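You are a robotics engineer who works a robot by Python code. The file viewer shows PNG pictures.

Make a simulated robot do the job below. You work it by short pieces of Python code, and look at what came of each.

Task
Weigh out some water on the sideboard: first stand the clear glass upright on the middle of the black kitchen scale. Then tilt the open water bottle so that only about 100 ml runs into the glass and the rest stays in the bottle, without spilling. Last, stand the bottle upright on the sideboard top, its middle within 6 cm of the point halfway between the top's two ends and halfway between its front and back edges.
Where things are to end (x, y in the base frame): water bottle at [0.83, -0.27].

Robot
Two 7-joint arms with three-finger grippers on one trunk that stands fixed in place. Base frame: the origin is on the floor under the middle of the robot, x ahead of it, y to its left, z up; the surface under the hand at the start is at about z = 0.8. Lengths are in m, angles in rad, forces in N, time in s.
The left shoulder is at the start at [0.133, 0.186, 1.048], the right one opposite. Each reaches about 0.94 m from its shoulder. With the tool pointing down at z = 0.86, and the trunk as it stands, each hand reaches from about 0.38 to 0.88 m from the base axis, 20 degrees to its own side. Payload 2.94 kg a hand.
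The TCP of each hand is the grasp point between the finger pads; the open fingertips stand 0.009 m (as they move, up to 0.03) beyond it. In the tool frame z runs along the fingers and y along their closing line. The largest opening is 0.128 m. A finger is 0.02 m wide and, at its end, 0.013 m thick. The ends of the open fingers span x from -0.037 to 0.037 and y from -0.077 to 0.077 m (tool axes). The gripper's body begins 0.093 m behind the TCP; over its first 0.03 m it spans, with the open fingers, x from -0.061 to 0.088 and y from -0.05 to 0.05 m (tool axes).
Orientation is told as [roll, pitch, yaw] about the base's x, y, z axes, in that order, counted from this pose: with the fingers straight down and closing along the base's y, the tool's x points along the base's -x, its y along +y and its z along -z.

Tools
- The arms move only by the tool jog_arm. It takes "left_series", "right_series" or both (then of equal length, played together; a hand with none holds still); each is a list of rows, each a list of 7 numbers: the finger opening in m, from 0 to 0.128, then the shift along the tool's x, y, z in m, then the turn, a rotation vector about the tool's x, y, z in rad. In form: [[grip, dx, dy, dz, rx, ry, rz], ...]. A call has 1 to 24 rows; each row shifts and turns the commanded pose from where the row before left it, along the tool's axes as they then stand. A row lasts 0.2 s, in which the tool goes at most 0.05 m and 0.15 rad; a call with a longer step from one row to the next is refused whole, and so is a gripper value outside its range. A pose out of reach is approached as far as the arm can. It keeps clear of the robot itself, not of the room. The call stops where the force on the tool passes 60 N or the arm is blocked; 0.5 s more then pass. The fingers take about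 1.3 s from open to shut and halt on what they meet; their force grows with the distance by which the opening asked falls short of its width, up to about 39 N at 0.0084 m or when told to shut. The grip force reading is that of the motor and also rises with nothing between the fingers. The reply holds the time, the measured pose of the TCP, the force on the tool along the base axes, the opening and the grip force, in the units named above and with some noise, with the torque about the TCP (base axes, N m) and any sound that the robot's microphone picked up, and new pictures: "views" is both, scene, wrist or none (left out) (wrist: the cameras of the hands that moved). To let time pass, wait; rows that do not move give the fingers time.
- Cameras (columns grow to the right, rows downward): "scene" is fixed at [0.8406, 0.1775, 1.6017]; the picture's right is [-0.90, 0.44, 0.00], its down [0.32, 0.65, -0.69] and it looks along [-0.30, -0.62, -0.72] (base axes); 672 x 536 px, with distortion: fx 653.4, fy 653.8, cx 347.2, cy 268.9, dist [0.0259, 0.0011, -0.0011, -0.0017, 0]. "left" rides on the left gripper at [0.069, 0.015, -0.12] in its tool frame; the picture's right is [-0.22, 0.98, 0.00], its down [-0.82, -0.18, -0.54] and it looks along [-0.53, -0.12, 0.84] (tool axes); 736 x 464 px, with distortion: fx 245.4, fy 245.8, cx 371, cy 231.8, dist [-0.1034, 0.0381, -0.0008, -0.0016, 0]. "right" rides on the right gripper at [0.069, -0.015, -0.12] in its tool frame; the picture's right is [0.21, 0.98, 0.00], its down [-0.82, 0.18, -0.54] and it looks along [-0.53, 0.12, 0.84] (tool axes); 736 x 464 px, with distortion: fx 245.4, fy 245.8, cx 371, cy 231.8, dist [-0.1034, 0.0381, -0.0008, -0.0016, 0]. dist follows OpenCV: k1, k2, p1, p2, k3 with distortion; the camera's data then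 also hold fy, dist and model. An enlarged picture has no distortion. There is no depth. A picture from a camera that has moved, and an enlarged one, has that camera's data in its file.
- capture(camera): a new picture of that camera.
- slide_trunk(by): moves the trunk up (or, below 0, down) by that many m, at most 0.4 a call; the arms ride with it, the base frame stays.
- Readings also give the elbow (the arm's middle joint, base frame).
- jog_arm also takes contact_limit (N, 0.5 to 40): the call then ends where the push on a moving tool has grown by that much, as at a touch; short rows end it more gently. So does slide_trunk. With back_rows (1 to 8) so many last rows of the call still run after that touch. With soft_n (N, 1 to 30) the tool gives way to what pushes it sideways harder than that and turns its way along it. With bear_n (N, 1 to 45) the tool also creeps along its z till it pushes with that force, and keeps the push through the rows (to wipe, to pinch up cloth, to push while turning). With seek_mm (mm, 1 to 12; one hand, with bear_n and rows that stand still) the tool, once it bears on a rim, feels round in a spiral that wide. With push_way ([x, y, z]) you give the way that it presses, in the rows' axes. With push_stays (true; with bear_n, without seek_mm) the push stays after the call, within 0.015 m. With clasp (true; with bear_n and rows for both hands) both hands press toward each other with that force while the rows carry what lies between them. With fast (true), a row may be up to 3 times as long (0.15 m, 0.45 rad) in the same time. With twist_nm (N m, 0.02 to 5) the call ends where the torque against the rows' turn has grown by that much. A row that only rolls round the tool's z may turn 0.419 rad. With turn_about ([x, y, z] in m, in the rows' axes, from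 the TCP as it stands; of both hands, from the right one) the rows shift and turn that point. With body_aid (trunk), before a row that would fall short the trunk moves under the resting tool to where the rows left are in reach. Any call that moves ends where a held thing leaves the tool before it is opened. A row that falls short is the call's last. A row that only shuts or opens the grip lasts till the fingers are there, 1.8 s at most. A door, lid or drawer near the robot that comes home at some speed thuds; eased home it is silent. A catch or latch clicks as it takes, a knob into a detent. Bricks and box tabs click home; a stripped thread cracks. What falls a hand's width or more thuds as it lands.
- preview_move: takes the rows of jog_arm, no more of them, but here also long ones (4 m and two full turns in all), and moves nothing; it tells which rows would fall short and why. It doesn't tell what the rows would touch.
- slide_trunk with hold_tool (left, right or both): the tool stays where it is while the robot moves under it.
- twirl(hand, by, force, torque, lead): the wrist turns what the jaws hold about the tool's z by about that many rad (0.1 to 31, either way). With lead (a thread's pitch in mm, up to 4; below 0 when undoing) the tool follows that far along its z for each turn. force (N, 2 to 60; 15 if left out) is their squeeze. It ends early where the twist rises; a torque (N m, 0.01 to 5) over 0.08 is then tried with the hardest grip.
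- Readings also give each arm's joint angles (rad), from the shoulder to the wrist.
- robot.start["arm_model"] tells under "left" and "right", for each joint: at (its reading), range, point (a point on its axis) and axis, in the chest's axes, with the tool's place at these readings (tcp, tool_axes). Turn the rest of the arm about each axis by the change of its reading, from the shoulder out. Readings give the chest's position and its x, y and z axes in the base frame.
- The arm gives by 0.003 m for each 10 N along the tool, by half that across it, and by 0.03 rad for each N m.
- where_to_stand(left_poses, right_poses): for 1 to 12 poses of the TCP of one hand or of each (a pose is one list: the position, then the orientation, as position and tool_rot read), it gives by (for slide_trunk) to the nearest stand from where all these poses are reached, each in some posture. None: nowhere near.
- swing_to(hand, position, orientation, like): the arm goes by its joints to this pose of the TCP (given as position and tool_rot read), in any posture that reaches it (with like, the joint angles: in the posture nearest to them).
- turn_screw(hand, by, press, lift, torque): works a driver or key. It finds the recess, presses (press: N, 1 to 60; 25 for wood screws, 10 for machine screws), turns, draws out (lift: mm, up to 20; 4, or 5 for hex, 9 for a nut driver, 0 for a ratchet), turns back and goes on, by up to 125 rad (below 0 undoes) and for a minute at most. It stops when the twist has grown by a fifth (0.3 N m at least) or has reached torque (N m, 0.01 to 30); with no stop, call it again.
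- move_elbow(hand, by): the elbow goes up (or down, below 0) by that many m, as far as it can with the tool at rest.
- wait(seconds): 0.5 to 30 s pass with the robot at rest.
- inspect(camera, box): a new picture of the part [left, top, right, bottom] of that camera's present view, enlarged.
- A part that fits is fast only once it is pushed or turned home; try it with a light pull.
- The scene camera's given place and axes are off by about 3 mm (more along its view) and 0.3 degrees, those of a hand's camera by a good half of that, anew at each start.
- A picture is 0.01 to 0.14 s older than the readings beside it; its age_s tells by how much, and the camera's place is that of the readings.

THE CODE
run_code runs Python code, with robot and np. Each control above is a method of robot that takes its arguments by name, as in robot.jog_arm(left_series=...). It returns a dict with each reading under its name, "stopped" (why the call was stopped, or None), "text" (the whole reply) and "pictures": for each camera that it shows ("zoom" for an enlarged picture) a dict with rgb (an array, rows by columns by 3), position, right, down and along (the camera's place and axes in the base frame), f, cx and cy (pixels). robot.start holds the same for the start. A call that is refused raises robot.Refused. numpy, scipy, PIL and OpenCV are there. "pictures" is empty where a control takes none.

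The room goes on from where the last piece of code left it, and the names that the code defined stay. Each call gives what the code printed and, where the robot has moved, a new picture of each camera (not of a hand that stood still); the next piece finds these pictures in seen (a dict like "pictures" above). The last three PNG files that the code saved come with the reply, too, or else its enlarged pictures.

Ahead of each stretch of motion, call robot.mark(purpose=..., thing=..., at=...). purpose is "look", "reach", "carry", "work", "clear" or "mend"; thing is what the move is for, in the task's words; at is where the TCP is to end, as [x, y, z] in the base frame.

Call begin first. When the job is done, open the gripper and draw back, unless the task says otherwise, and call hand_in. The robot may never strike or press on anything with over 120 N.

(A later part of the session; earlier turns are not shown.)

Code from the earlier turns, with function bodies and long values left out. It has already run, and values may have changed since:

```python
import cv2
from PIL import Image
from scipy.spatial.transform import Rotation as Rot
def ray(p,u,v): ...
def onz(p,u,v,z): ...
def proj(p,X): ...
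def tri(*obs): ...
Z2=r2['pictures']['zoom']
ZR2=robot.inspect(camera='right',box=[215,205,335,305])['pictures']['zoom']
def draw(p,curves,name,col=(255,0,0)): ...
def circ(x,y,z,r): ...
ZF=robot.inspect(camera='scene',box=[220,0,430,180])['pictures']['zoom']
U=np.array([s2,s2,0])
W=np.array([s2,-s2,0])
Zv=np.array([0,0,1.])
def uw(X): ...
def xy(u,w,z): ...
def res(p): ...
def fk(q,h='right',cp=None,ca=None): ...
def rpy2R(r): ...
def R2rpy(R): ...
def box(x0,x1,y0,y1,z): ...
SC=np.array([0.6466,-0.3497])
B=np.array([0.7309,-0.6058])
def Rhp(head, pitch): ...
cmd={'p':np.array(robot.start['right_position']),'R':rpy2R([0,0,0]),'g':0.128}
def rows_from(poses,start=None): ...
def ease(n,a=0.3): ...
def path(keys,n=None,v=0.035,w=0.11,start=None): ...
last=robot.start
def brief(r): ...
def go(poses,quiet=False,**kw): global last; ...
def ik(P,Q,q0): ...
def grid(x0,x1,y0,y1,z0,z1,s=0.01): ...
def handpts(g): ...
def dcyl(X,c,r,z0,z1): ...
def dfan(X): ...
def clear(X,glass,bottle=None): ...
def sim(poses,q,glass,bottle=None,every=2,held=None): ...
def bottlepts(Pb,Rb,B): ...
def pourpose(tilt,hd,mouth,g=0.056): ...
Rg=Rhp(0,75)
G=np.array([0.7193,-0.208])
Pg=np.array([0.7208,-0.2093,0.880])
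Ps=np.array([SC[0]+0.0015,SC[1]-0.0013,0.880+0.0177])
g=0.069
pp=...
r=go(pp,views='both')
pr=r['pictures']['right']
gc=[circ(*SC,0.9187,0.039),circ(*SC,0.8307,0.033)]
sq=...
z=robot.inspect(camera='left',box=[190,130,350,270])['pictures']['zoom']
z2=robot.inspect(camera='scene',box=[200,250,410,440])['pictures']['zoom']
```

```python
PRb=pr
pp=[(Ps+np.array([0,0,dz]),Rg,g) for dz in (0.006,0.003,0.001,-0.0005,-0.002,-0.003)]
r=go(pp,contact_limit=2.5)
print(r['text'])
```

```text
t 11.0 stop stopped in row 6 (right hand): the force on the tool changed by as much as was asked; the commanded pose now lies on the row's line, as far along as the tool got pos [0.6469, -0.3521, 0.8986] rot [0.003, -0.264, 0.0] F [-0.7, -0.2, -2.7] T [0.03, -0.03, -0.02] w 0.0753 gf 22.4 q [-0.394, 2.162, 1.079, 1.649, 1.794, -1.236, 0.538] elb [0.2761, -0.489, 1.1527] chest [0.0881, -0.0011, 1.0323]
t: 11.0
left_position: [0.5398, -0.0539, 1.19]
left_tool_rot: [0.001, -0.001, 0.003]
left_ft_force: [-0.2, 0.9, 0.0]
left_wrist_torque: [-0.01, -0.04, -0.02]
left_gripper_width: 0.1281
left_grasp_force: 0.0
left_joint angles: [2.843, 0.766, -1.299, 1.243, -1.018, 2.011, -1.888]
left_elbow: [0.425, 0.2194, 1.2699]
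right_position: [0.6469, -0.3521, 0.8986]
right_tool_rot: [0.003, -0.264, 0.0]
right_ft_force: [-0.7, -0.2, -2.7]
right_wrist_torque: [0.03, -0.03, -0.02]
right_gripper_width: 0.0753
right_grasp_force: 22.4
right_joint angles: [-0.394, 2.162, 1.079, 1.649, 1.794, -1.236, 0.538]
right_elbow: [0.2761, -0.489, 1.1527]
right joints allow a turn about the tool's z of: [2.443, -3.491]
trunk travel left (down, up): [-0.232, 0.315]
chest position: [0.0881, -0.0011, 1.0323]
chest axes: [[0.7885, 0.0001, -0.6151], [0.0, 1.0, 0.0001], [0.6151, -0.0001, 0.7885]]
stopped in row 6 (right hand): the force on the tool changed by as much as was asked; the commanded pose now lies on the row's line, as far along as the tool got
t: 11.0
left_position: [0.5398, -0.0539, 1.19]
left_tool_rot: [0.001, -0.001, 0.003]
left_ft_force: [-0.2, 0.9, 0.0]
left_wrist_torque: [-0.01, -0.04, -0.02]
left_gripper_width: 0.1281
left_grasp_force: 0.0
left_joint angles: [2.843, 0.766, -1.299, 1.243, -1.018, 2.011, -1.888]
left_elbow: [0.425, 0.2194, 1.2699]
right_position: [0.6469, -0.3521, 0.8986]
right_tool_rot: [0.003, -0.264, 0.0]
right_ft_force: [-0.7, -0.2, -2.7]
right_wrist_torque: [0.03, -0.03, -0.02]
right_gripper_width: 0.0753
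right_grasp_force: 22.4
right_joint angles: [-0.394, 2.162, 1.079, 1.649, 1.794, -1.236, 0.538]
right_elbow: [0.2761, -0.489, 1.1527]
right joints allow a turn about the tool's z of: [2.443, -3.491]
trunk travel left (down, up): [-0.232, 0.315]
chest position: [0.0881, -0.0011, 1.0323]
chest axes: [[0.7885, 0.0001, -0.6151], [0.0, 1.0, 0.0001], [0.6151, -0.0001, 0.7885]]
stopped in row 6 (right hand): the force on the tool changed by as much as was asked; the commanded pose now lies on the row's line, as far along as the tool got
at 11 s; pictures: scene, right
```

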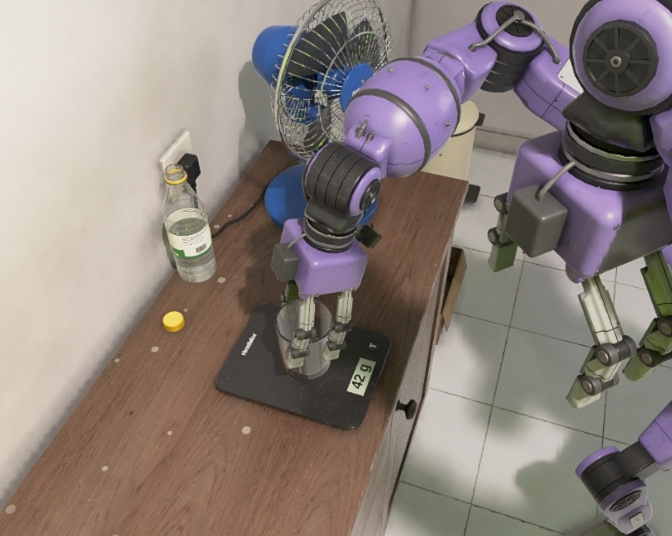

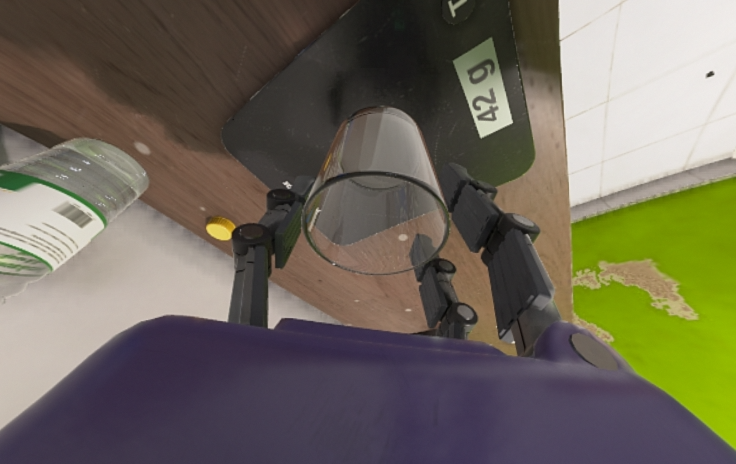

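```python
cmd.update(p=np.array([Ps[0],Ps[1],0.8978]),R=Rg)
def sim(poses,q,glass,bottle=None,every=2,held=None):
    q=np.array(q)
    for i,(P,Q,g) in enumerate(poses):
        q,e=ik(P,Q,q);pts=fk(q)[2]
        if i%every==0 or i==len(poses)-1:
            arm=np.vstack([np.linspace(pts[3],pts[4],5),np.linspace(pts[4],pts[5],10)])
            print(i,P.round(3),q.round(2),'e%.3f'%e,clear(handpts(g)@Q.T+P,glass,bottle),'armfan %.3f armglass %.3f'%(dfan(arm)-.065,dcyl(arm,glass[:2],.04,.8,glass[2])-.05),'' if held is None else list(clear(held@Q.T+P,glass).values()))
    return q
Rb=Rhp(-46,21);Pb=np.array([*B,0.892])
go_=0.10
st=(cmd['p'],cmd['R'],go_)
p3=path([(cmd['p']-0.052*Rg[:,2],Rhp(-3,73),go_),(xy(0.135,0.755,0.975),Rhp(-30,46),go_),(Pb-0.085*Rb[:,2],Rb,go_)],start=st)
p3b=path([(Pb,Rb,go_)],start=p3[-1])
print(len(p3))
q3=sim(p3+p3b,last['right_joint angles'],np.r_[SC,.909],B,every=1)
print(robot.preview_move(right_series=rows_from(p3+p3b))['text'])
pr=seen['right']
bc=[circ(*B,0.807,0.029),circ(*B,0.866,0.031),circ(*B,0.919,0.031)]
Image.fromarray(draw(pr,bc,None)).crop((0,100,300,320)).resize((1200,880),Image.LANCZOS).save('a.png')
```

```text
16
0 [ 0.646 -0.351  0.904] [-0.39  2.16  1.08  1.65  1.79 -1.25  0.55] e0.000 {'glass': 0.009, 'fan': 0.147, 'wall': 0.229, 'z': 0.878, 'bottle': 0.167} armfan 0.088 armglass 0.176 
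1 [ 0.641 -0.351  0.924] [-0.35  2.14  1.1   1.67  1.79 -1.29  0.57] e0.000 {'glass': 0.009, 'fan': 0.142, 'wall': 0.233, 'z': 0.897, 'bottle': 0.169} armfan 0.089 armglass 0.196 
2 [ 0.635 -0.351  0.946] [-0.31  2.12  1.12  1.69  1.78 -1.34  0.61] e0.000 {'glass': 0.021, 'fan': 0.137, 'wall': 0.239, 'z': 0.919, 'bottle': 0.173} armfan 0.091 armglass 0.218 
3 [ 0.633 -0.353  0.954] [-0.29  2.1   1.13  1.72  1.74 -1.35  0.68] e0.000 {'glass': 0.026, 'fan': 0.135, 'wall': 0.243, 'z': 0.926, 'bottle': 0.174} armfan 0.092 armglass 0.225 
4 [ 0.632 -0.362  0.961] [-0.27  2.07  1.13  1.77  1.67 -1.35  0.77] e0.000 {'glass': 0.026, 'fan': 0.129, 'wall': 0.243, 'z': 0.931, 'bottle': 0.17} armfan 0.092 armglass 0.230 
5 [ 0.631 -0.375  0.967] [-0.25  2.03  1.13  1.82  1.57 -1.34  0.88] e0.000 {'glass': 0.026, 'fan': 0.118, 'wall': 0.237, 'z': 0.935, 'bottle': 0.162} armfan 0.092 armglass 0.232 
6 [ 0.63  -0.393  0.971] [-0.24  1.98  1.13  1.88  1.45 -1.34  1.  ] e0.000 {'glass': 0.027, 'fan': 0.105, 'wall': 0.229, 'z': 0.936, 'bottle': 0.15} armfan 0.091 armglass 0.231 
7 [ 0.63  -0.411  0.974] [-0.24  1.94  1.13  1.93  1.33 -1.34  1.11] e0.000 {'glass': 0.028, 'fan': 0.09, 'wall': 0.219, 'z': 0.937, 'bottle': 0.139} armfan 0.091 armglass 0.227 
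8 [ 0.629 -0.43   0.975] [-0.25  1.91  1.12  1.97  1.2  -1.34  1.21] e0.000 {'glass': 0.028, 'fan': 0.075, 'wall': 0.209, 'z': 0.937, 'bottle': 0.129} armfan 0.090 armglass 0.220 
9 [ 0.63  -0.449  0.974] [-0.26  1.88  1.1   2.01  1.08 -1.34  1.29] e0.000 {'glass': 0.026, 'fan': 0.062, 'wall': 0.199, 'z': 0.935, 'bottle': 0.119} armfan 0.090 armglass 0.210 
10 [ 0.636 -0.469  0.968] [-0.29  1.88  1.07  2.02  0.95 -1.32  1.39] e0.000 {'glass': 0.032, 'fan': 0.05, 'wall': 0.184, 'z': 0.928, 'bottle': 0.106} armfan 0.088 armglass 0.191 
11 [ 0.646 -0.491  0.958] [-0.32  1.89  1.02  2.    0.8  -1.29  1.5 ] e0.000 {'glass': 0.035, 'fan': 0.042, 'wall': 0.162, 'z': 0.917, 'bottle': 0.088} armfan 0.085 armglass 0.164 
12 [ 0.657 -0.514  0.945] [-0.37  1.92  0.96  1.97  0.67 -1.27  1.63] e0.000 {'glass': 0.037, 'fan': 0.038, 'wall': 0.138, 'z': 0.904, 'bottle': 0.07} armfan 0.082 armglass 0.134 
13 [ 0.667 -0.532  0.933] [-0.41  1.96  0.91  1.92  0.56 -1.25  1.74] e0.000 {'glass': 0.033, 'fan': 0.039, 'wall': 0.117, 'z': 0.884, 'bottle': 0.057} armfan 0.078 armglass 0.108 
14 [ 0.673 -0.544  0.925] [-0.45  1.99  0.88  1.89  0.5  -1.24  1.82] e0.000 {'glass': 0.03, 'fan': 0.041, 'wall': 0.104, 'z': 0.871, 'bottle': 0.044} armfan 0.076 armglass 0.090 
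15 [ 0.676 -0.549  0.922] [-0.46  2.    0.87  1.87  0.48 -1.24  1.85] e0.000 {'glass': 0.029, 'fan': 0.041, 'wall': 0.099, 'z': 0.866, 'bottle': 0.04} armfan 0.075 armglass 0.084 
16 [ 0.686 -0.559  0.917] [-0.48  2.03  0.86  1.82  0.48 -1.19  1.86] e0.000 {'glass': 0.028, 'fan': 0.041, 'wall': 0.084, 'z': 0.86, 'bottle': 0.03} armfan 0.071 armglass 0.076 
17 [ 0.703 -0.577  0.907] [-0.51  2.07  0.84  1.72  0.48 -1.11  1.89] e0.000 {'glass': 0.027, 'fan': 0.041, 'wall': 0.059, 'z': 0.851, 'bottle': 0.02} armfan 0.064 armglass 0.065 
18 [ 0.721 -0.595  0.898] [-0.56  2.12  0.83  1.62  0.48 -1.03  1.91] e0.000 {'glass': 0.027, 'fan': 0.038, 'wall': 0.034, 'z': 0.841, 'bottle': 0.019} armfan 0.047 armglass 0.057 
19 [ 0.731 -0.606  0.892] [-0.58  2.15  0.82  1.56  0.49 -0.98  1.93] e0.000 {'glass': 0.027, 'fan': 0.039, 'wall': 0.019, 'z': 0.835, 'bottle': 0.019} armfan 0.037 armglass 0.054 
every row is in reach
at 11 s; pictures: scene, a.png
```

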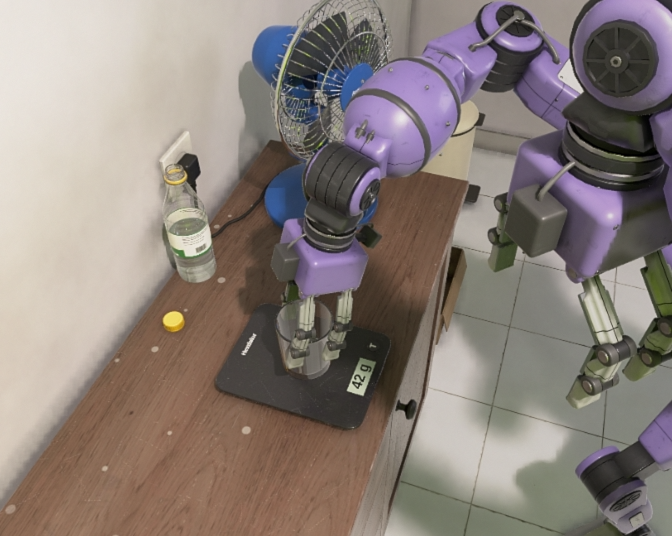

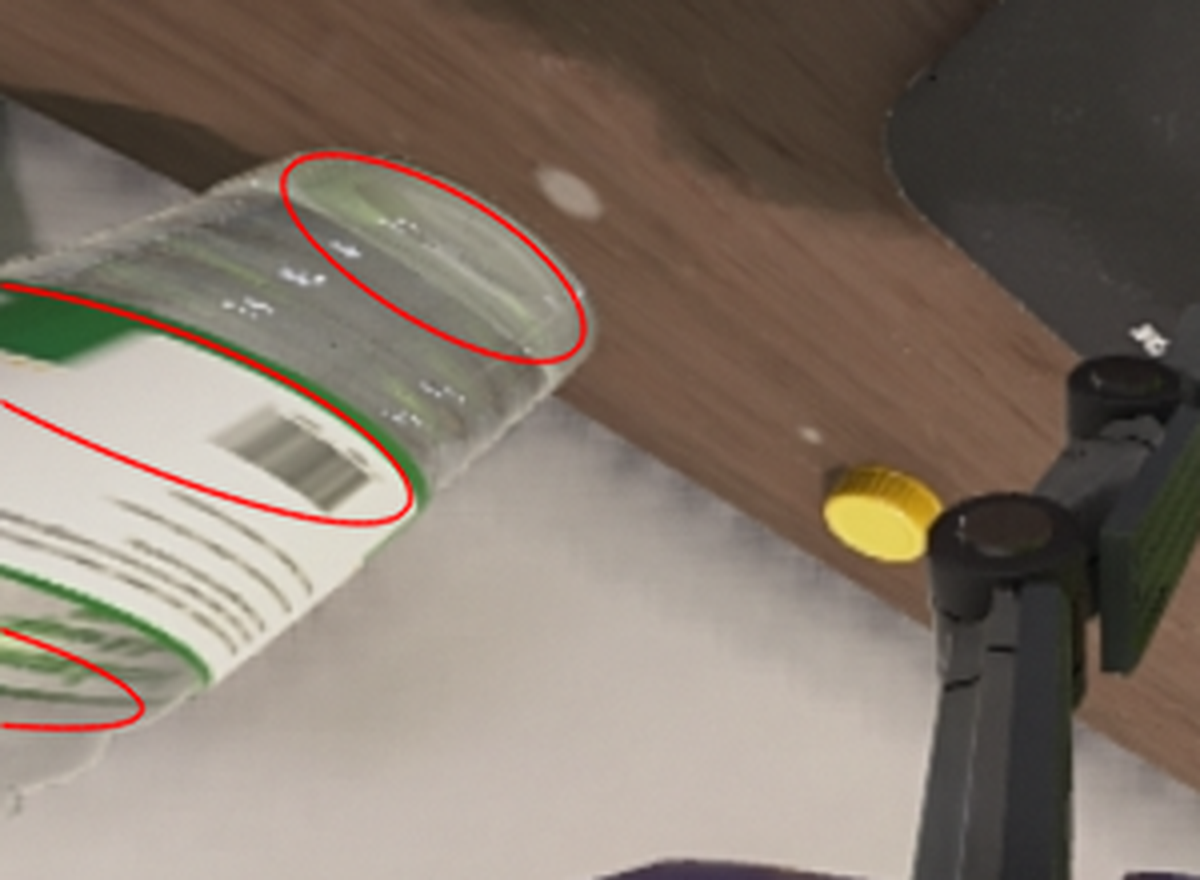

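```python
robot.mark(purpose='clear',thing='clear glass',at=cmd['p'].tolist())
r=go([(cmd['p'],Rg,go_)])
assert r['right_gripper_width']>0.095
p3=path([(cmd['p']-0.056*Rg[:,2],Rhp(-3,73),go_),(xy(0.135,0.755,0.982),Rhp(-30,46),go_),(Pb-0.085*Rb[:,2],Rb,go_)],n=18)
robot.mark(purpose='reach',thing='water bottle',at=Pb.tolist())
r=go(p3,views='both')
pr=r['pictures']['right']
bc=[circ(*B,0.807,0.029),circ(*B,0.866,0.031),circ(*B,0.916,0.031)]
Image.fromarray(draw(pr,bc,None)).resize((1472,928),Image.LANCZOS).save('a.png')
z=robot.inspect(camera='left',box=[0,60,350,330])['pictures']['zoom']
z2=robot.inspect(camera='scene',box=[200,250,410,440])['pictures']['zoom']
gc=[circ(*SC,0.9087,0.039),circ(*SC,0.8207,0.033)]
draw(z,gc,'b.png');draw(z2,gc,'c.png');
```

```text
t 11.7 stop None pos [0.647, -0.352, 0.8987] rot [0.003, -0.264, 0.0] F [0.2, -0.5, 0.5] T [0.01, 0.0, 0.02] w 0.0992 gf 0.0 q [-0.394, 2.164, 1.079, 1.649, 1.796, -1.236, 0.538] elb [0.2761, -0.489, 1.1527] chest [0.088, -0.001, 1.0323]
err [-0.0011 -0.001   0.0009] [ 0.0029 -0.0022  0.0008]
t 15.7 stop None pos [0.6767, -0.5493, 0.9236] rot [0.0, -1.208, -0.802] F [0.8, -0.3, 0.1] T [-0.03, 0.02, 0.0] w 0.0992 gf 0.1 q [-0.368, 2.007, 0.78, 1.878, 0.482, -1.232, 1.854] elb [0.2318, -0.5226, 1.1262] chest [0.0879, -0.001, 1.0323]
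err [ 0.0009 -0.0006  0.0011] [-0.0027 -0.0026  0.0009]
at 16 s; pictures: scene, right, a.png, b.png, c.png
```

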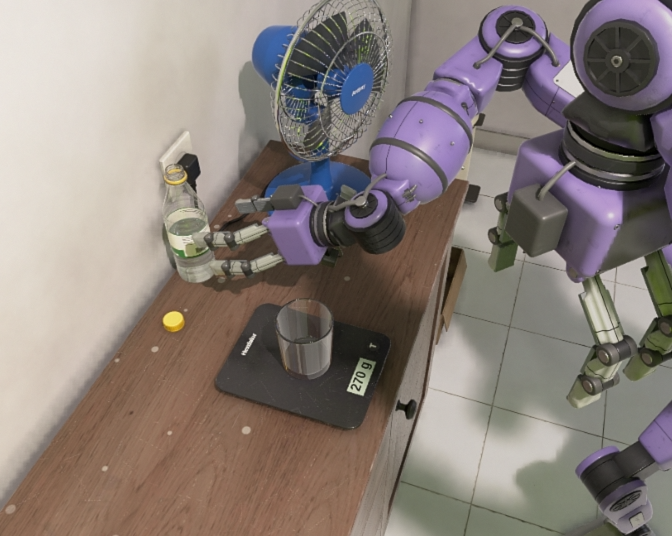

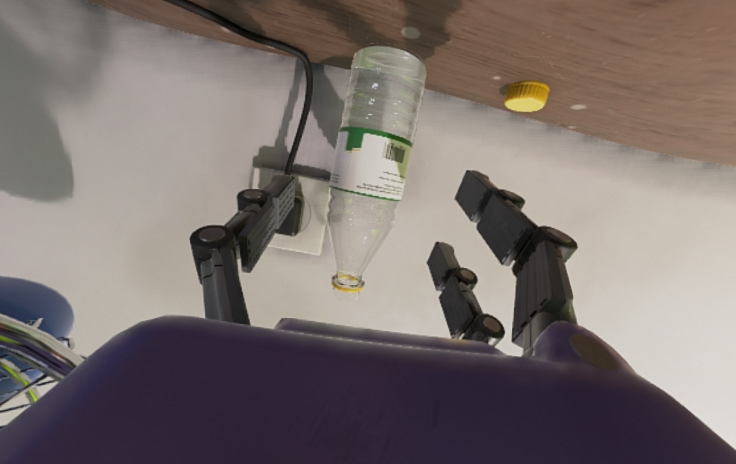

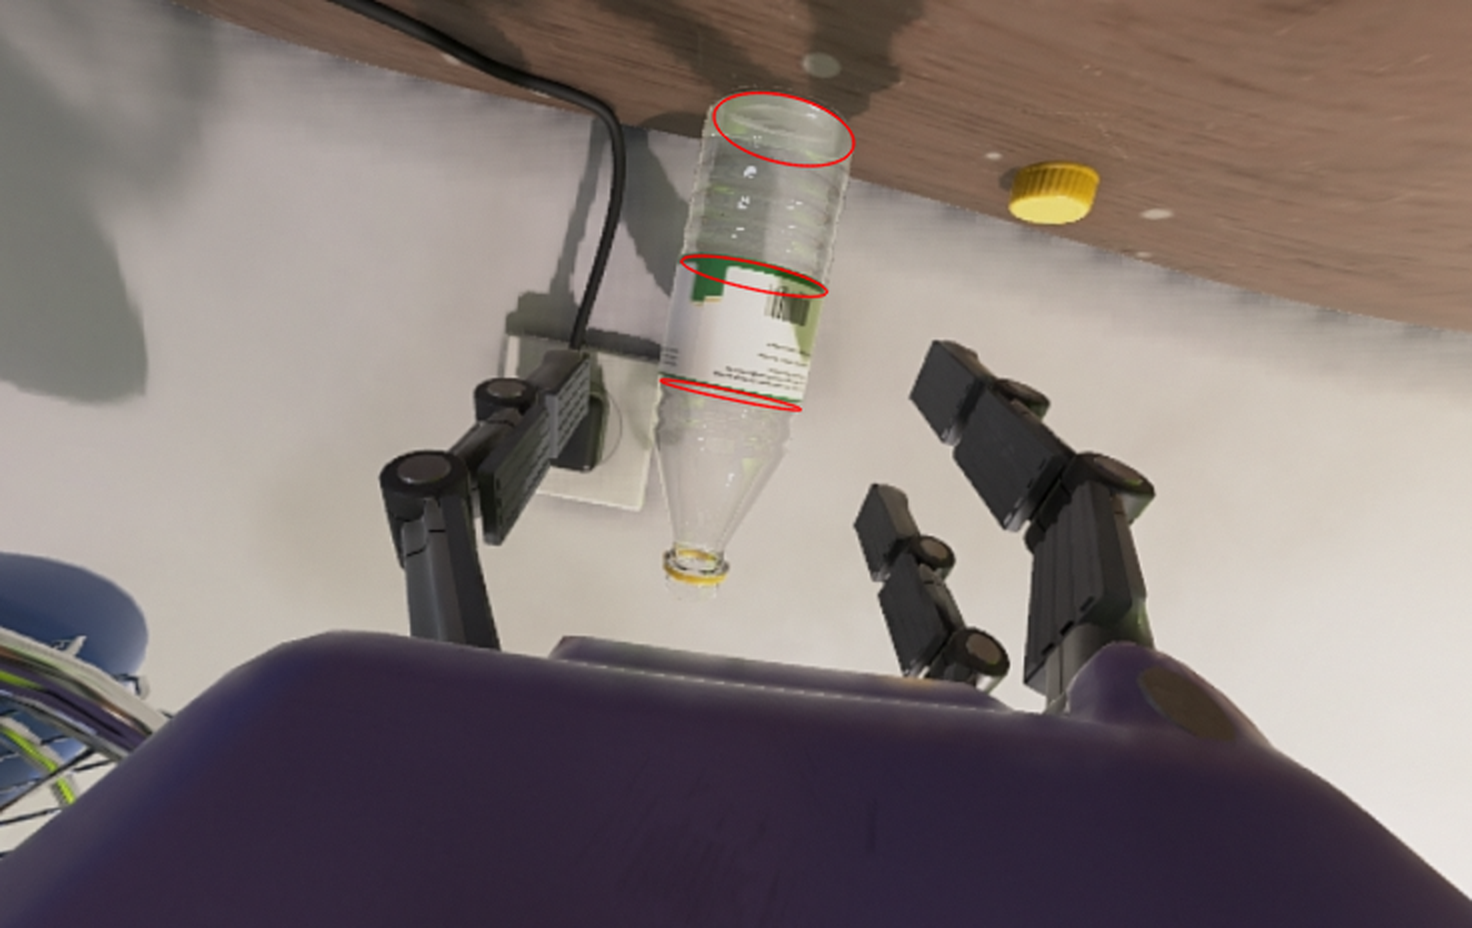

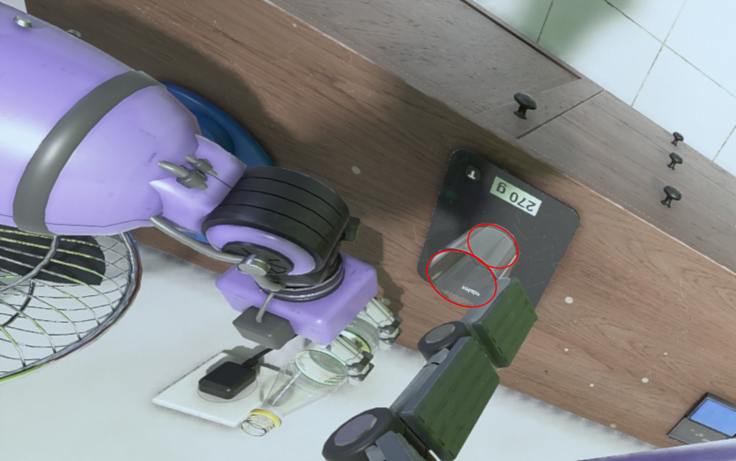

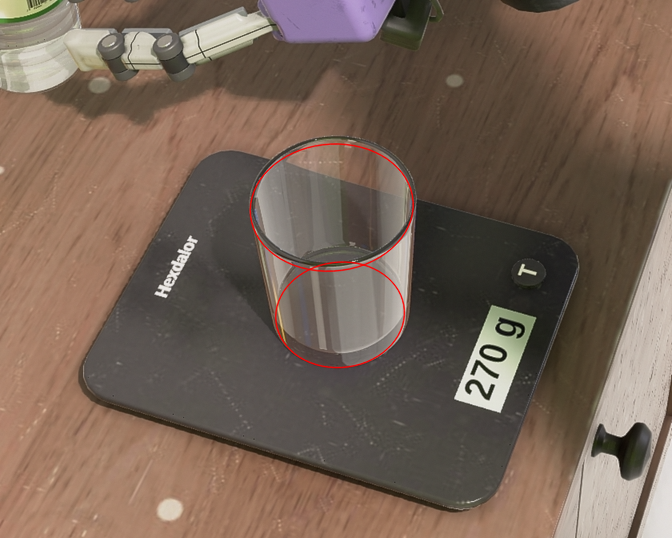

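```python
ZB=robot.inspect(camera='right',box=[290,170,440,315])['pictures']['zoom']
side=U
prof=[(0.803,.025),(0.809,.0305),(0.916,.031),(0.924,.0295),(0.935,.031),(0.942,.031),(0.994,.0128),(1.015,.0128)]
cs=[np.array([np.r_[B,z]+s*r_*side for z,r_ in prof]) for s in(1,-1)]
Image.fromarray(draw(ZB,cs+[circ(*B,1.015,.0128)],None)).resize((1472,922),Image.LANCZOS).save('a.png')
im=np.hstack([draw(Z2,[circ(*B,0.895,.0305)],None)[:461],draw(ZR2,[circ(*B,0.895,.0305)],None)[:461]]);Image.fromarray(im).save('b.png')
import glob;print(glob.glob('/usr/share/fonts/**/*.ttf',recursive=True)[:20])
```

```text
[]
at 16 s; pictures: a.png, b.png
```

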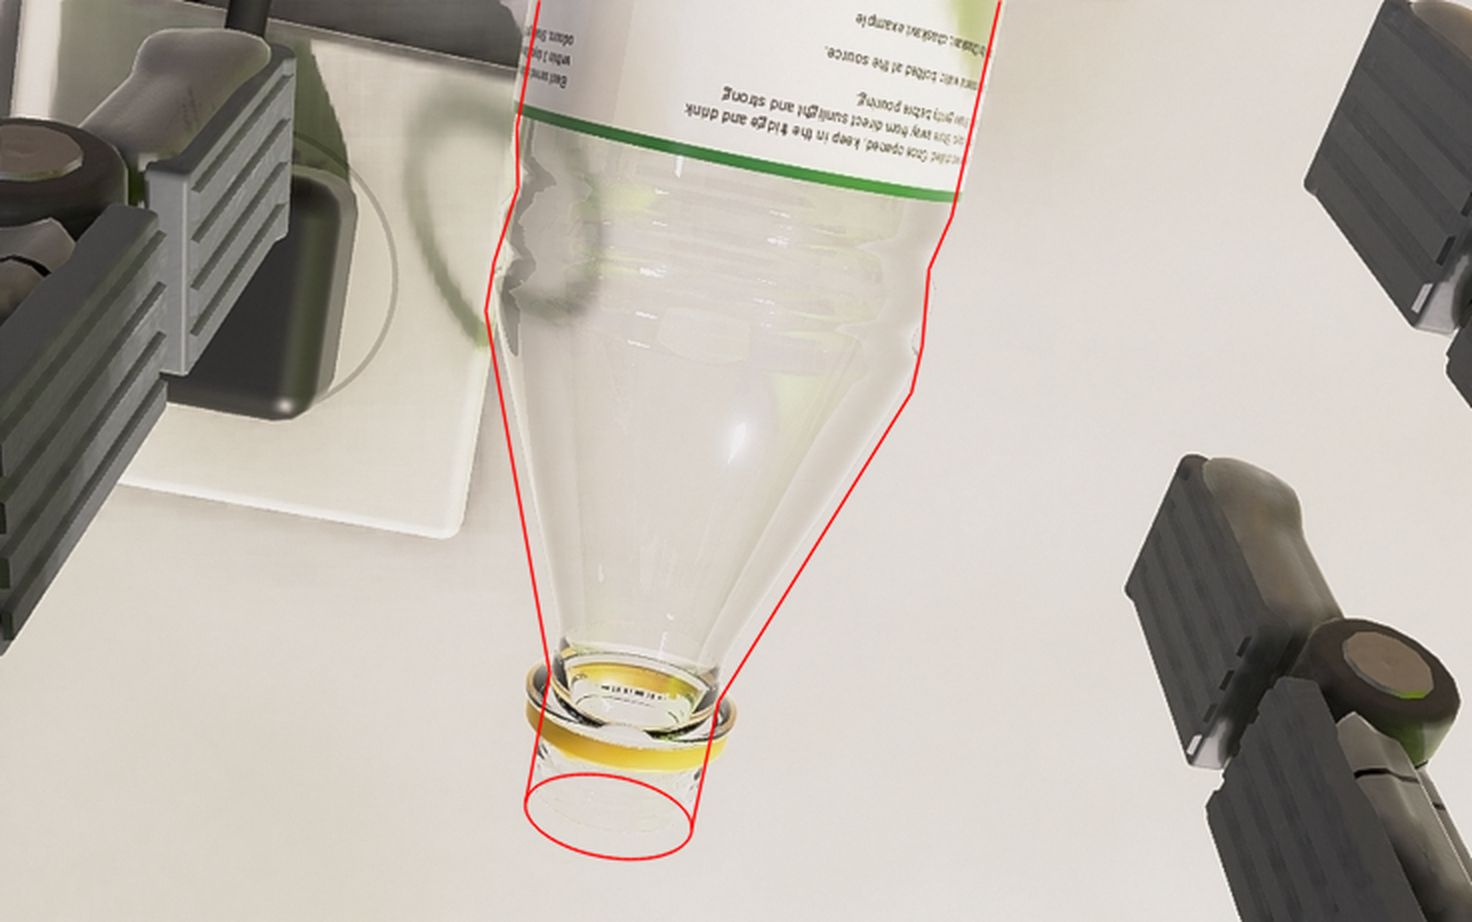

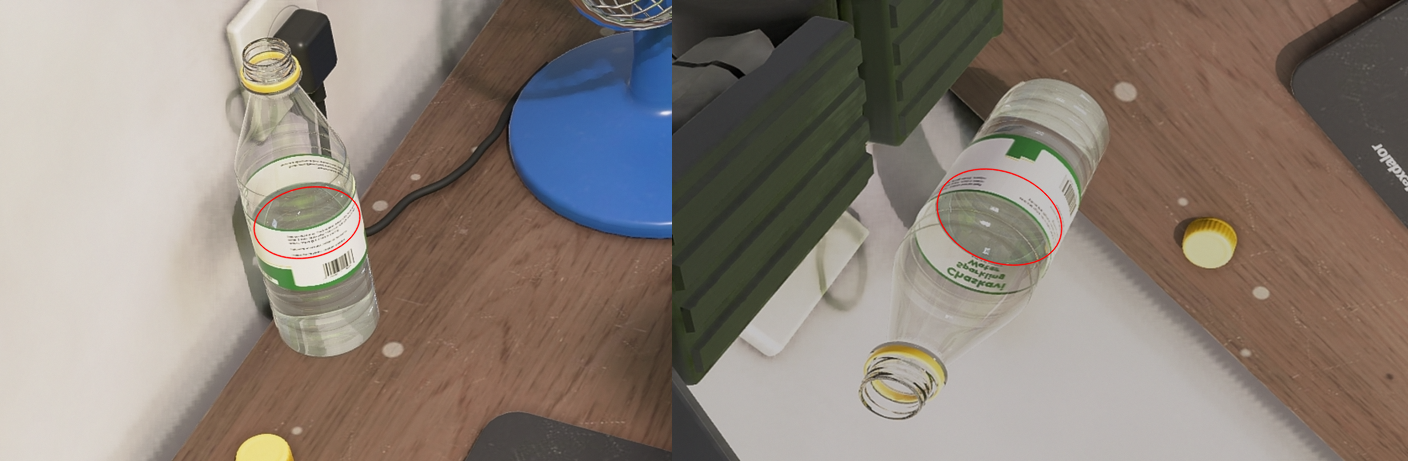

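```python
Pb=np.array([B[0]-0.0007,B[1]+0.0008,0.889])
robot.mark(purpose='reach',thing='water bottle',at=Pb.tolist())
pp=path([(Pb,Rb,0.094)],n=7)
r=go(pp+[(Pb,Rb,0.055)],views='both')
pr=r['pictures']['right']
Image.fromarray(draw(pr,bc,None)).resize((1472,928),Image.LANCZOS).save('a.png')
z2=robot.inspect(camera='scene',box=[130,150,270,350])['pictures']['zoom'];Image.fromarray(z2['rgb']).save('b.png')
```

```text
t 18.8 stop None pos [0.7293, -0.6058, 0.8915] rot [0.001, -1.205, -0.801] F [-0.2, 0.1, 0.1] T [0.01, -0.06, -0.02] w 0.0605 gf 22.3 q [-0.56, 2.147, 0.789, 1.562, 0.485, -0.974, 1.941] elb [0.2789, -0.5004, 1.1266] chest [0.0875, 0.0012, 1.0319]
err [-0.0009 -0.0008  0.0025] [-0.0003 -0.0008  0.0028]
at 19 s; pictures: scene, right, a.png, b.png
```

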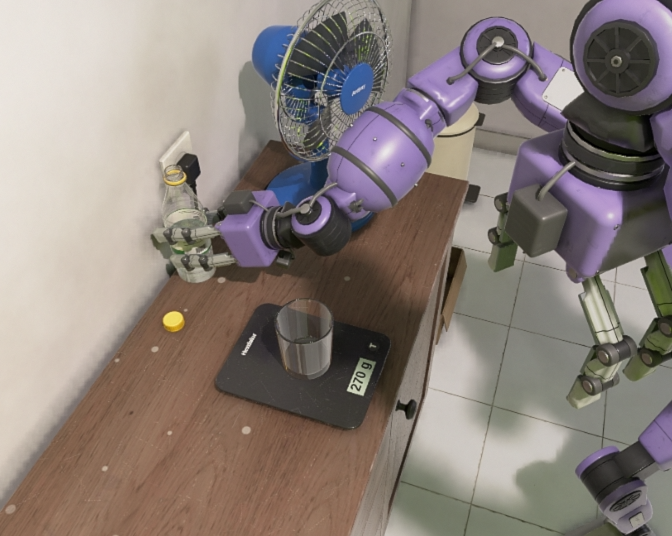

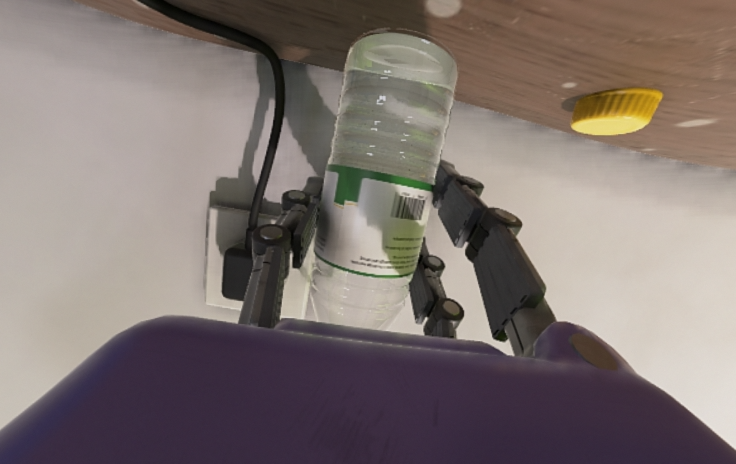

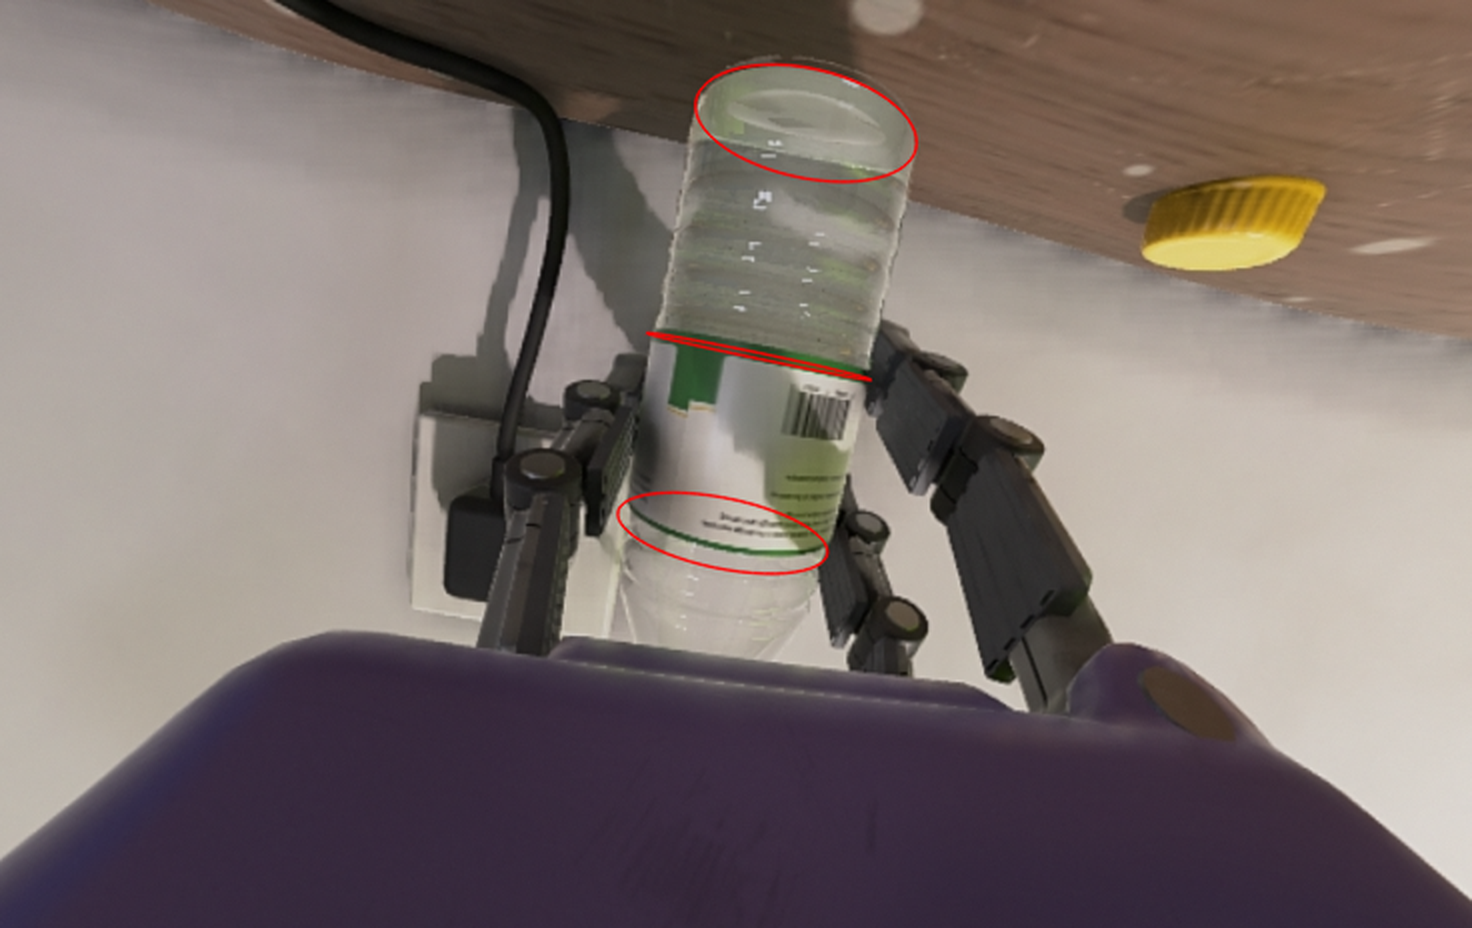

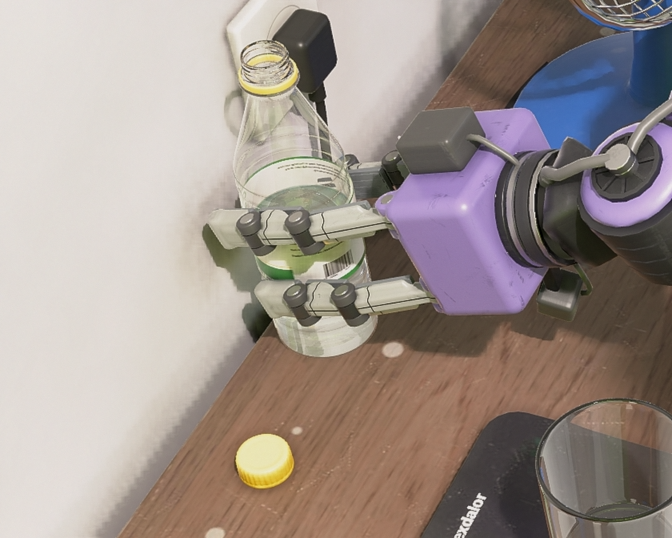

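```python
print(last['text'])
GRIP=dict(p=np.array(last['right_position']),R=rpy2R(last['right_tool_rot']),pic=pr)
cmd.update(p=GRIP['p'].copy())
Bg=np.array([0.7312,-0.6052])
HB=bottlepts(GRIP['p'],GRIP['R'],Bg);mouth_t=GRIP['R'].T@(np.array([*Bg,1.014])-GRIP['p']);axis_t=GRIP['R'].T@Zv
print(mouth_t,axis_t)
# volume model
zs=np.arange(0.8045,1.014,0.001);rr=np.interp(zs,[0.803,0.809,0.934,0.992,1.014],[.025,.030,.030,.0112,.0108])
def keep(t,head=0):
    t=np.radians(t);lev=1.014*np.cos(t)-0.0108*np.sin(t)+head
    x=np.clip((zs*np.cos(t)-lev)/np.sin(t)/rr,-1,1)
    return (rr**2*(np.arccos(x)-x*np.sqrt(1-x*x))).sum()*1e3
print('vol',(np.pi*rr**2)[zs<0.895].sum()*1e3,(np.pi*rr**2).sum()*1e3)
print({t:round(keep(t)) for t in [50,60,65,70,74,76,78,80,82,84,86,88,90]})
zf=robot.inspect(camera='scene',box=[220,0,430,180])['pictures']['zoom']
Image.fromarray(np.hstack([zf['rgb'],cv2.absdiff(zf['rgb'],ZF['rgb'])])).save('a.png')
zl=robot.inspect(camera='left',box=[0,90,220,320])['pictures']['zoom'];Image.fromarray(zl['rgb']).save('b.png')
gb=0.055
def pourpose(tilt,hd,mouth,g=gb):
    d=np.array([np.cos(np.radians(hd)),np.sin(np.radians(hd)),0])
    R=Rot.from_rotvec(-d*np.radians(tilt)).as_matrix()@Rhp(hd,21)
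    return (np.array(mouth)-R@mouth_t,R,g)
hd=-27;pd=np.array([-np.sin(np.radians(hd)),np.cos(np.radians(hd)),0])
GC=np.array([0.6462,-0.3502])
def mouth_at(t): return np.r_[GC,np.interp(t,[40,60,70,80,88],[1.012,0.972,0.956,0.946,0.941])]-pd*np.interp(t,[40,60,70,80],[0.04,0.02,0.014,0.012])
def PP(t): return pourpose(t,hd,mouth_at(t))
p4=path([(GRIP['p']+np.array([0,0,.022])-0.018*W,Rb,gb),(xy(0.078,0.83,0.936),Rhp(-42,21),gb),PP(40),PP(60),PP(72)])
print(len(p4))
q4=sim(p4+[PP(t) for t in(76,80,84,88,90)],last['right_joint angles'],np.r_[GC,.91],every=1,held=HB)
print(robot.preview_move(right_series=rows_from(p4[:23]+[PP(90)]))['text'])
```

```text
t: 18.8
left_position: [0.5397, -0.0538, 1.1901]
left_tool_rot: [0.001, -0.001, 0.003]
left_ft_force: [0.3, 1.2, 0.2]
left_wrist_torque: [0.02, 0.0, -0.01]
left_gripper_width: 0.1281
left_grasp_force: 0.0
left_joint angles: [2.843, 0.766, -1.297, 1.243, -1.019, 2.012, -1.887]
left_elbow: [0.425, 0.2194, 1.2699]
right_position: [0.7293, -0.6058, 0.8915]
right_tool_rot: [0.001, -1.205, -0.801]
right_ft_force: [-0.2, 0.1, 0.1]
right_wrist_torque: [0.01, -0.06, -0.02]
right_gripper_width: 0.0605
right_grasp_force: 22.3
right_joint angles: [-0.56, 2.147, 0.789, 1.562, 0.485, -0.974, 1.941]
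right_elbow: [0.2789, -0.5004, 1.1266]
right joints allow a turn about the tool's z of: [1.047, -5.411]
trunk travel left (down, up): [-0.232, 0.315]
chest position: [0.0875, 0.0012, 1.0319]
chest axes: [[0.7884, 0.0, -0.6152], [0.0, 1.0, 0.0], [0.6152, 0.0, 0.7884]]
[-0.1147  0.0018 -0.043 ] [-0.9338  0.0004 -0.3577]
vol 255.4229364600663 456.745487301333
{50: 452, 60: 448, 65: 441, 70: 425, 74: 402, 76: 385, 78: 361, 80: 329, 82: 289, 84: 247, 86: 203, 88: 160, 90: 118}
20
0 [ 0.728 -0.604  0.896] [-0.55  2.14  0.79  1.58  0.49 -0.99  1.92] e0.000 {'glass': 0.028, 'fan': 0.037, 'wall': 0.015, 'z': 0.839} armfan 0.039 armglass 0.056 [0.196, 0.126, 0.022, 0.807]
1 [ 0.722 -0.598  0.907] [-0.51  2.11  0.81  1.62  0.5  -1.02  1.89] e0.000 {'glass': 0.032, 'fan': 0.034, 'wall': 0.023, 'z': 0.851} armfan 0.044 armglass 0.064 [0.188, 0.122, 0.03, 0.819]
2 [ 0.71  -0.587  0.917] [-0.48  2.07  0.82  1.68  0.5  -1.08  1.85] e0.000 {'glass': 0.036, 'fan': 0.033, 'wall': 0.039, 'z': 0.861} armfan 0.055 armglass 0.072 [0.175, 0.112, 0.046, 0.829]
3 [ 0.688 -0.57   0.926] [-0.44  1.99  0.85  1.81  0.48 -1.15  1.81] e0.000 {'glass': 0.041, 'fan': 0.03, 'wall': 0.068, 'z': 0.87} armfan 0.066 armglass 0.087 [0.152, 0.095, 0.074, 0.838]
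4 [ 0.66  -0.548  0.934] [-0.42  1.9   0.89  1.95  0.45 -1.22  1.76] e0.000 {'glass': 0.047, 'fan': 0.024, 'wall': 0.104, 'z': 0.877} armfan 0.075 armglass 0.109 [0.126, 0.077, 0.109, 0.845]
5 [ 0.64  -0.53   0.936] [-0.41  1.86  0.91  2.05  0.44 -1.27  1.74] e0.000 {'glass': 0.048, 'fan': 0.032, 'wall': 0.132, 'z': 0.879} armfan 0.082 armglass 0.124 [0.108, 0.067, 0.136, 0.847]
6 [ 0.628 -0.514  0.935] [-0.41  1.86  0.91  2.11  0.43 -1.33  1.72] e0.000 {'glass': 0.047, 'fan': 0.05, 'wall': 0.152, 'z': 0.877} armfan 0.089 armglass 0.131 [0.094, 0.066, 0.155, 0.845]
7 [ 0.618 -0.499  0.933] [-0.42  1.86  0.91  2.16  0.41 -1.38  1.66] e0.000 {'glass': 0.046, 'fan': 0.061, 'wall': 0.171, 'z': 0.873} armfan 0.094 armglass 0.137 [0.082, 0.071, 0.172, 0.842]
8 [ 0.609 -0.485  0.93 ] [-0.43  1.87  0.91  2.21  0.39 -1.43  1.58] e0.000 {'glass': 0.043, 'fan': 0.068, 'wall': 0.188, 'z': 0.869} armfan 0.097 armglass 0.142 [0.07, 0.077, 0.186, 0.838]
9 [ 0.602 -0.473  0.927] [-0.44  1.89  0.9   2.25  0.36 -1.48  1.49] e0.000 {'glass': 0.037, 'fan': 0.076, 'wall': 0.201, 'z': 0.865} armfan 0.099 armglass 0.147 [0.059, 0.075, 0.197, 0.834]
10 [ 0.596 -0.463  0.924] [-0.45  1.9   0.89  2.28  0.33 -1.51  1.39] e0.000 {'glass': 0.03, 'fan': 0.085, 'wall': 0.21, 'z': 0.863} armfan 0.099 armglass 0.152 [0.05, 0.071, 0.204, 0.833]
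11 [ 0.592 -0.458  0.921] [-0.46  1.91  0.88  2.3   0.3  -1.53  1.29] e0.000 {'glass': 0.022, 'fan': 0.09, 'wall': 0.216, 'z': 0.862} armfan 0.099 armglass 0.155 [0.039, 0.068, 0.207, 0.832]
12 [ 0.59  -0.457  0.919] [-0.47  1.91  0.87  2.31  0.27 -1.53  1.2 ] e0.000 {'glass': 0.017, 'fan': 0.09, 'wall': 0.218, 'z': 0.859} armfan 0.099 armglass 0.156 [0.033, 0.064, 0.207, 0.833]
13 [ 0.589 -0.458  0.916] [-0.49  1.94  0.85  2.31  0.25 -1.57  1.13] e0.000 {'glass': 0.016, 'fan': 0.091, 'wall': 0.219, 'z': 0.856} armfan 0.098 armglass 0.153 [0.029, 0.059, 0.204, 0.835]
14 [ 0.588 -0.461  0.913] [-0.51  1.98  0.83  2.29  0.23 -1.62  1.08] e0.000 {'glass': 0.019, 'fan': 0.092, 'wall': 0.219, 'z': 0.854} armfan 0.096 armglass 0.148 [0.023, 0.057, 0.202, 0.838]
15 [ 0.588 -0.463  0.912] [-0.52  2.01  0.81  2.28  0.21 -1.67  1.03] e0.000 {'glass': 0.022, 'fan': 0.092, 'wall': 0.219, 'z': 0.853} armfan 0.094 armglass 0.145 [0.019, 0.057, 0.2, 0.843]
16 [ 0.587 -0.464  0.914] [-0.52  2.03  0.8   2.28  0.19 -1.7   0.97] e0.000 {'glass': 0.025, 'fan': 0.092, 'wall': 0.22, 'z': 0.855} armfan 0.093 armglass 0.143 [0.016, 0.057, 0.199, 0.849]
17 [ 0.586 -0.465  0.916] [-0.52  2.04  0.79  2.28  0.17 -1.72  0.92] e0.000 {'glass': 0.028, 'fan': 0.09, 'wall': 0.22, 'z': 0.858} armfan 0.093 armglass 0.142 [0.014, 0.056, 0.198, 0.856]
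18 [ 0.586 -0.466  0.917] [-0.52  2.05  0.78  2.27  0.17 -1.73  0.89] e0.000 {'glass': 0.03, 'fan': 0.089, 'wall': 0.22, 'z': 0.86} armfan 0.093 armglass 0.142 [0.013, 0.055, 0.197, 0.86]
19 [ 0.586 -0.466  0.918] [-0.52  2.05  0.78  2.27  0.16 -1.73  0.88] e0.000 {'glass': 0.031, 'fan': 0.089, 'wall': 0.221, 'z': 0.861} armfan 0.093 armglass 0.142 [0.013, 0.054, 0.197, 0.862]
20 [ 0.585 -0.467  0.922] [-0.52  2.05  0.77  2.27  0.15 -1.75  0.82] e0.000 {'glass': 0.032, 'fan': 0.086, 'wall': 0.221, 'z': 0.866} armfan 0.093 armglass 0.141 [0.013, 0.053, 0.196, 0.871]
21 [ 0.585 -0.468  0.927] [-0.51  2.06  0.76  2.27  0.13 -1.77  0.75] e0.000 {'glass': 0.033, 'fan': 0.085, 'wall': 0.222, 'z': 0.872} armfan 0.093 armglass 0.141 [0.013, 0.045, 0.195, 0.88]
22 [ 0.584 -0.469  0.933] [-0.51  2.06  0.75  2.27  0.11 -1.79  0.69] e0.000 {'glass': 0.035, 'fan': 0.083, 'wall': 0.222, 'z': 0.879} armfan 0.093 armglass 0.141 [0.013, 0.036, 0.195, 0.891]
23 [ 0.584 -0.47   0.939] [-0.5   2.06  0.74  2.27  0.09 -1.8   0.62] e0.000 {'glass': 0.037, 'fan': 0.082, 'wall': 0.222, 'z': 0.884} armfan 0.093 armglass 0.141 [0.013, 0.029, 0.194, 0.903]
24 [ 0.584 -0.47   0.943] [-0.49  2.06  0.74  2.27  0.08 -1.81  0.58] e0.000 {'glass': 0.038, 'fan': 0.081, 'wall': 0.222, 'z': 0.888} armfan 0.093 armglass 0.141 [0.014, 0.025, 0.194, 0.91]
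every row is in reach
at 19 s; pictures: scene, a.png, b.png
```

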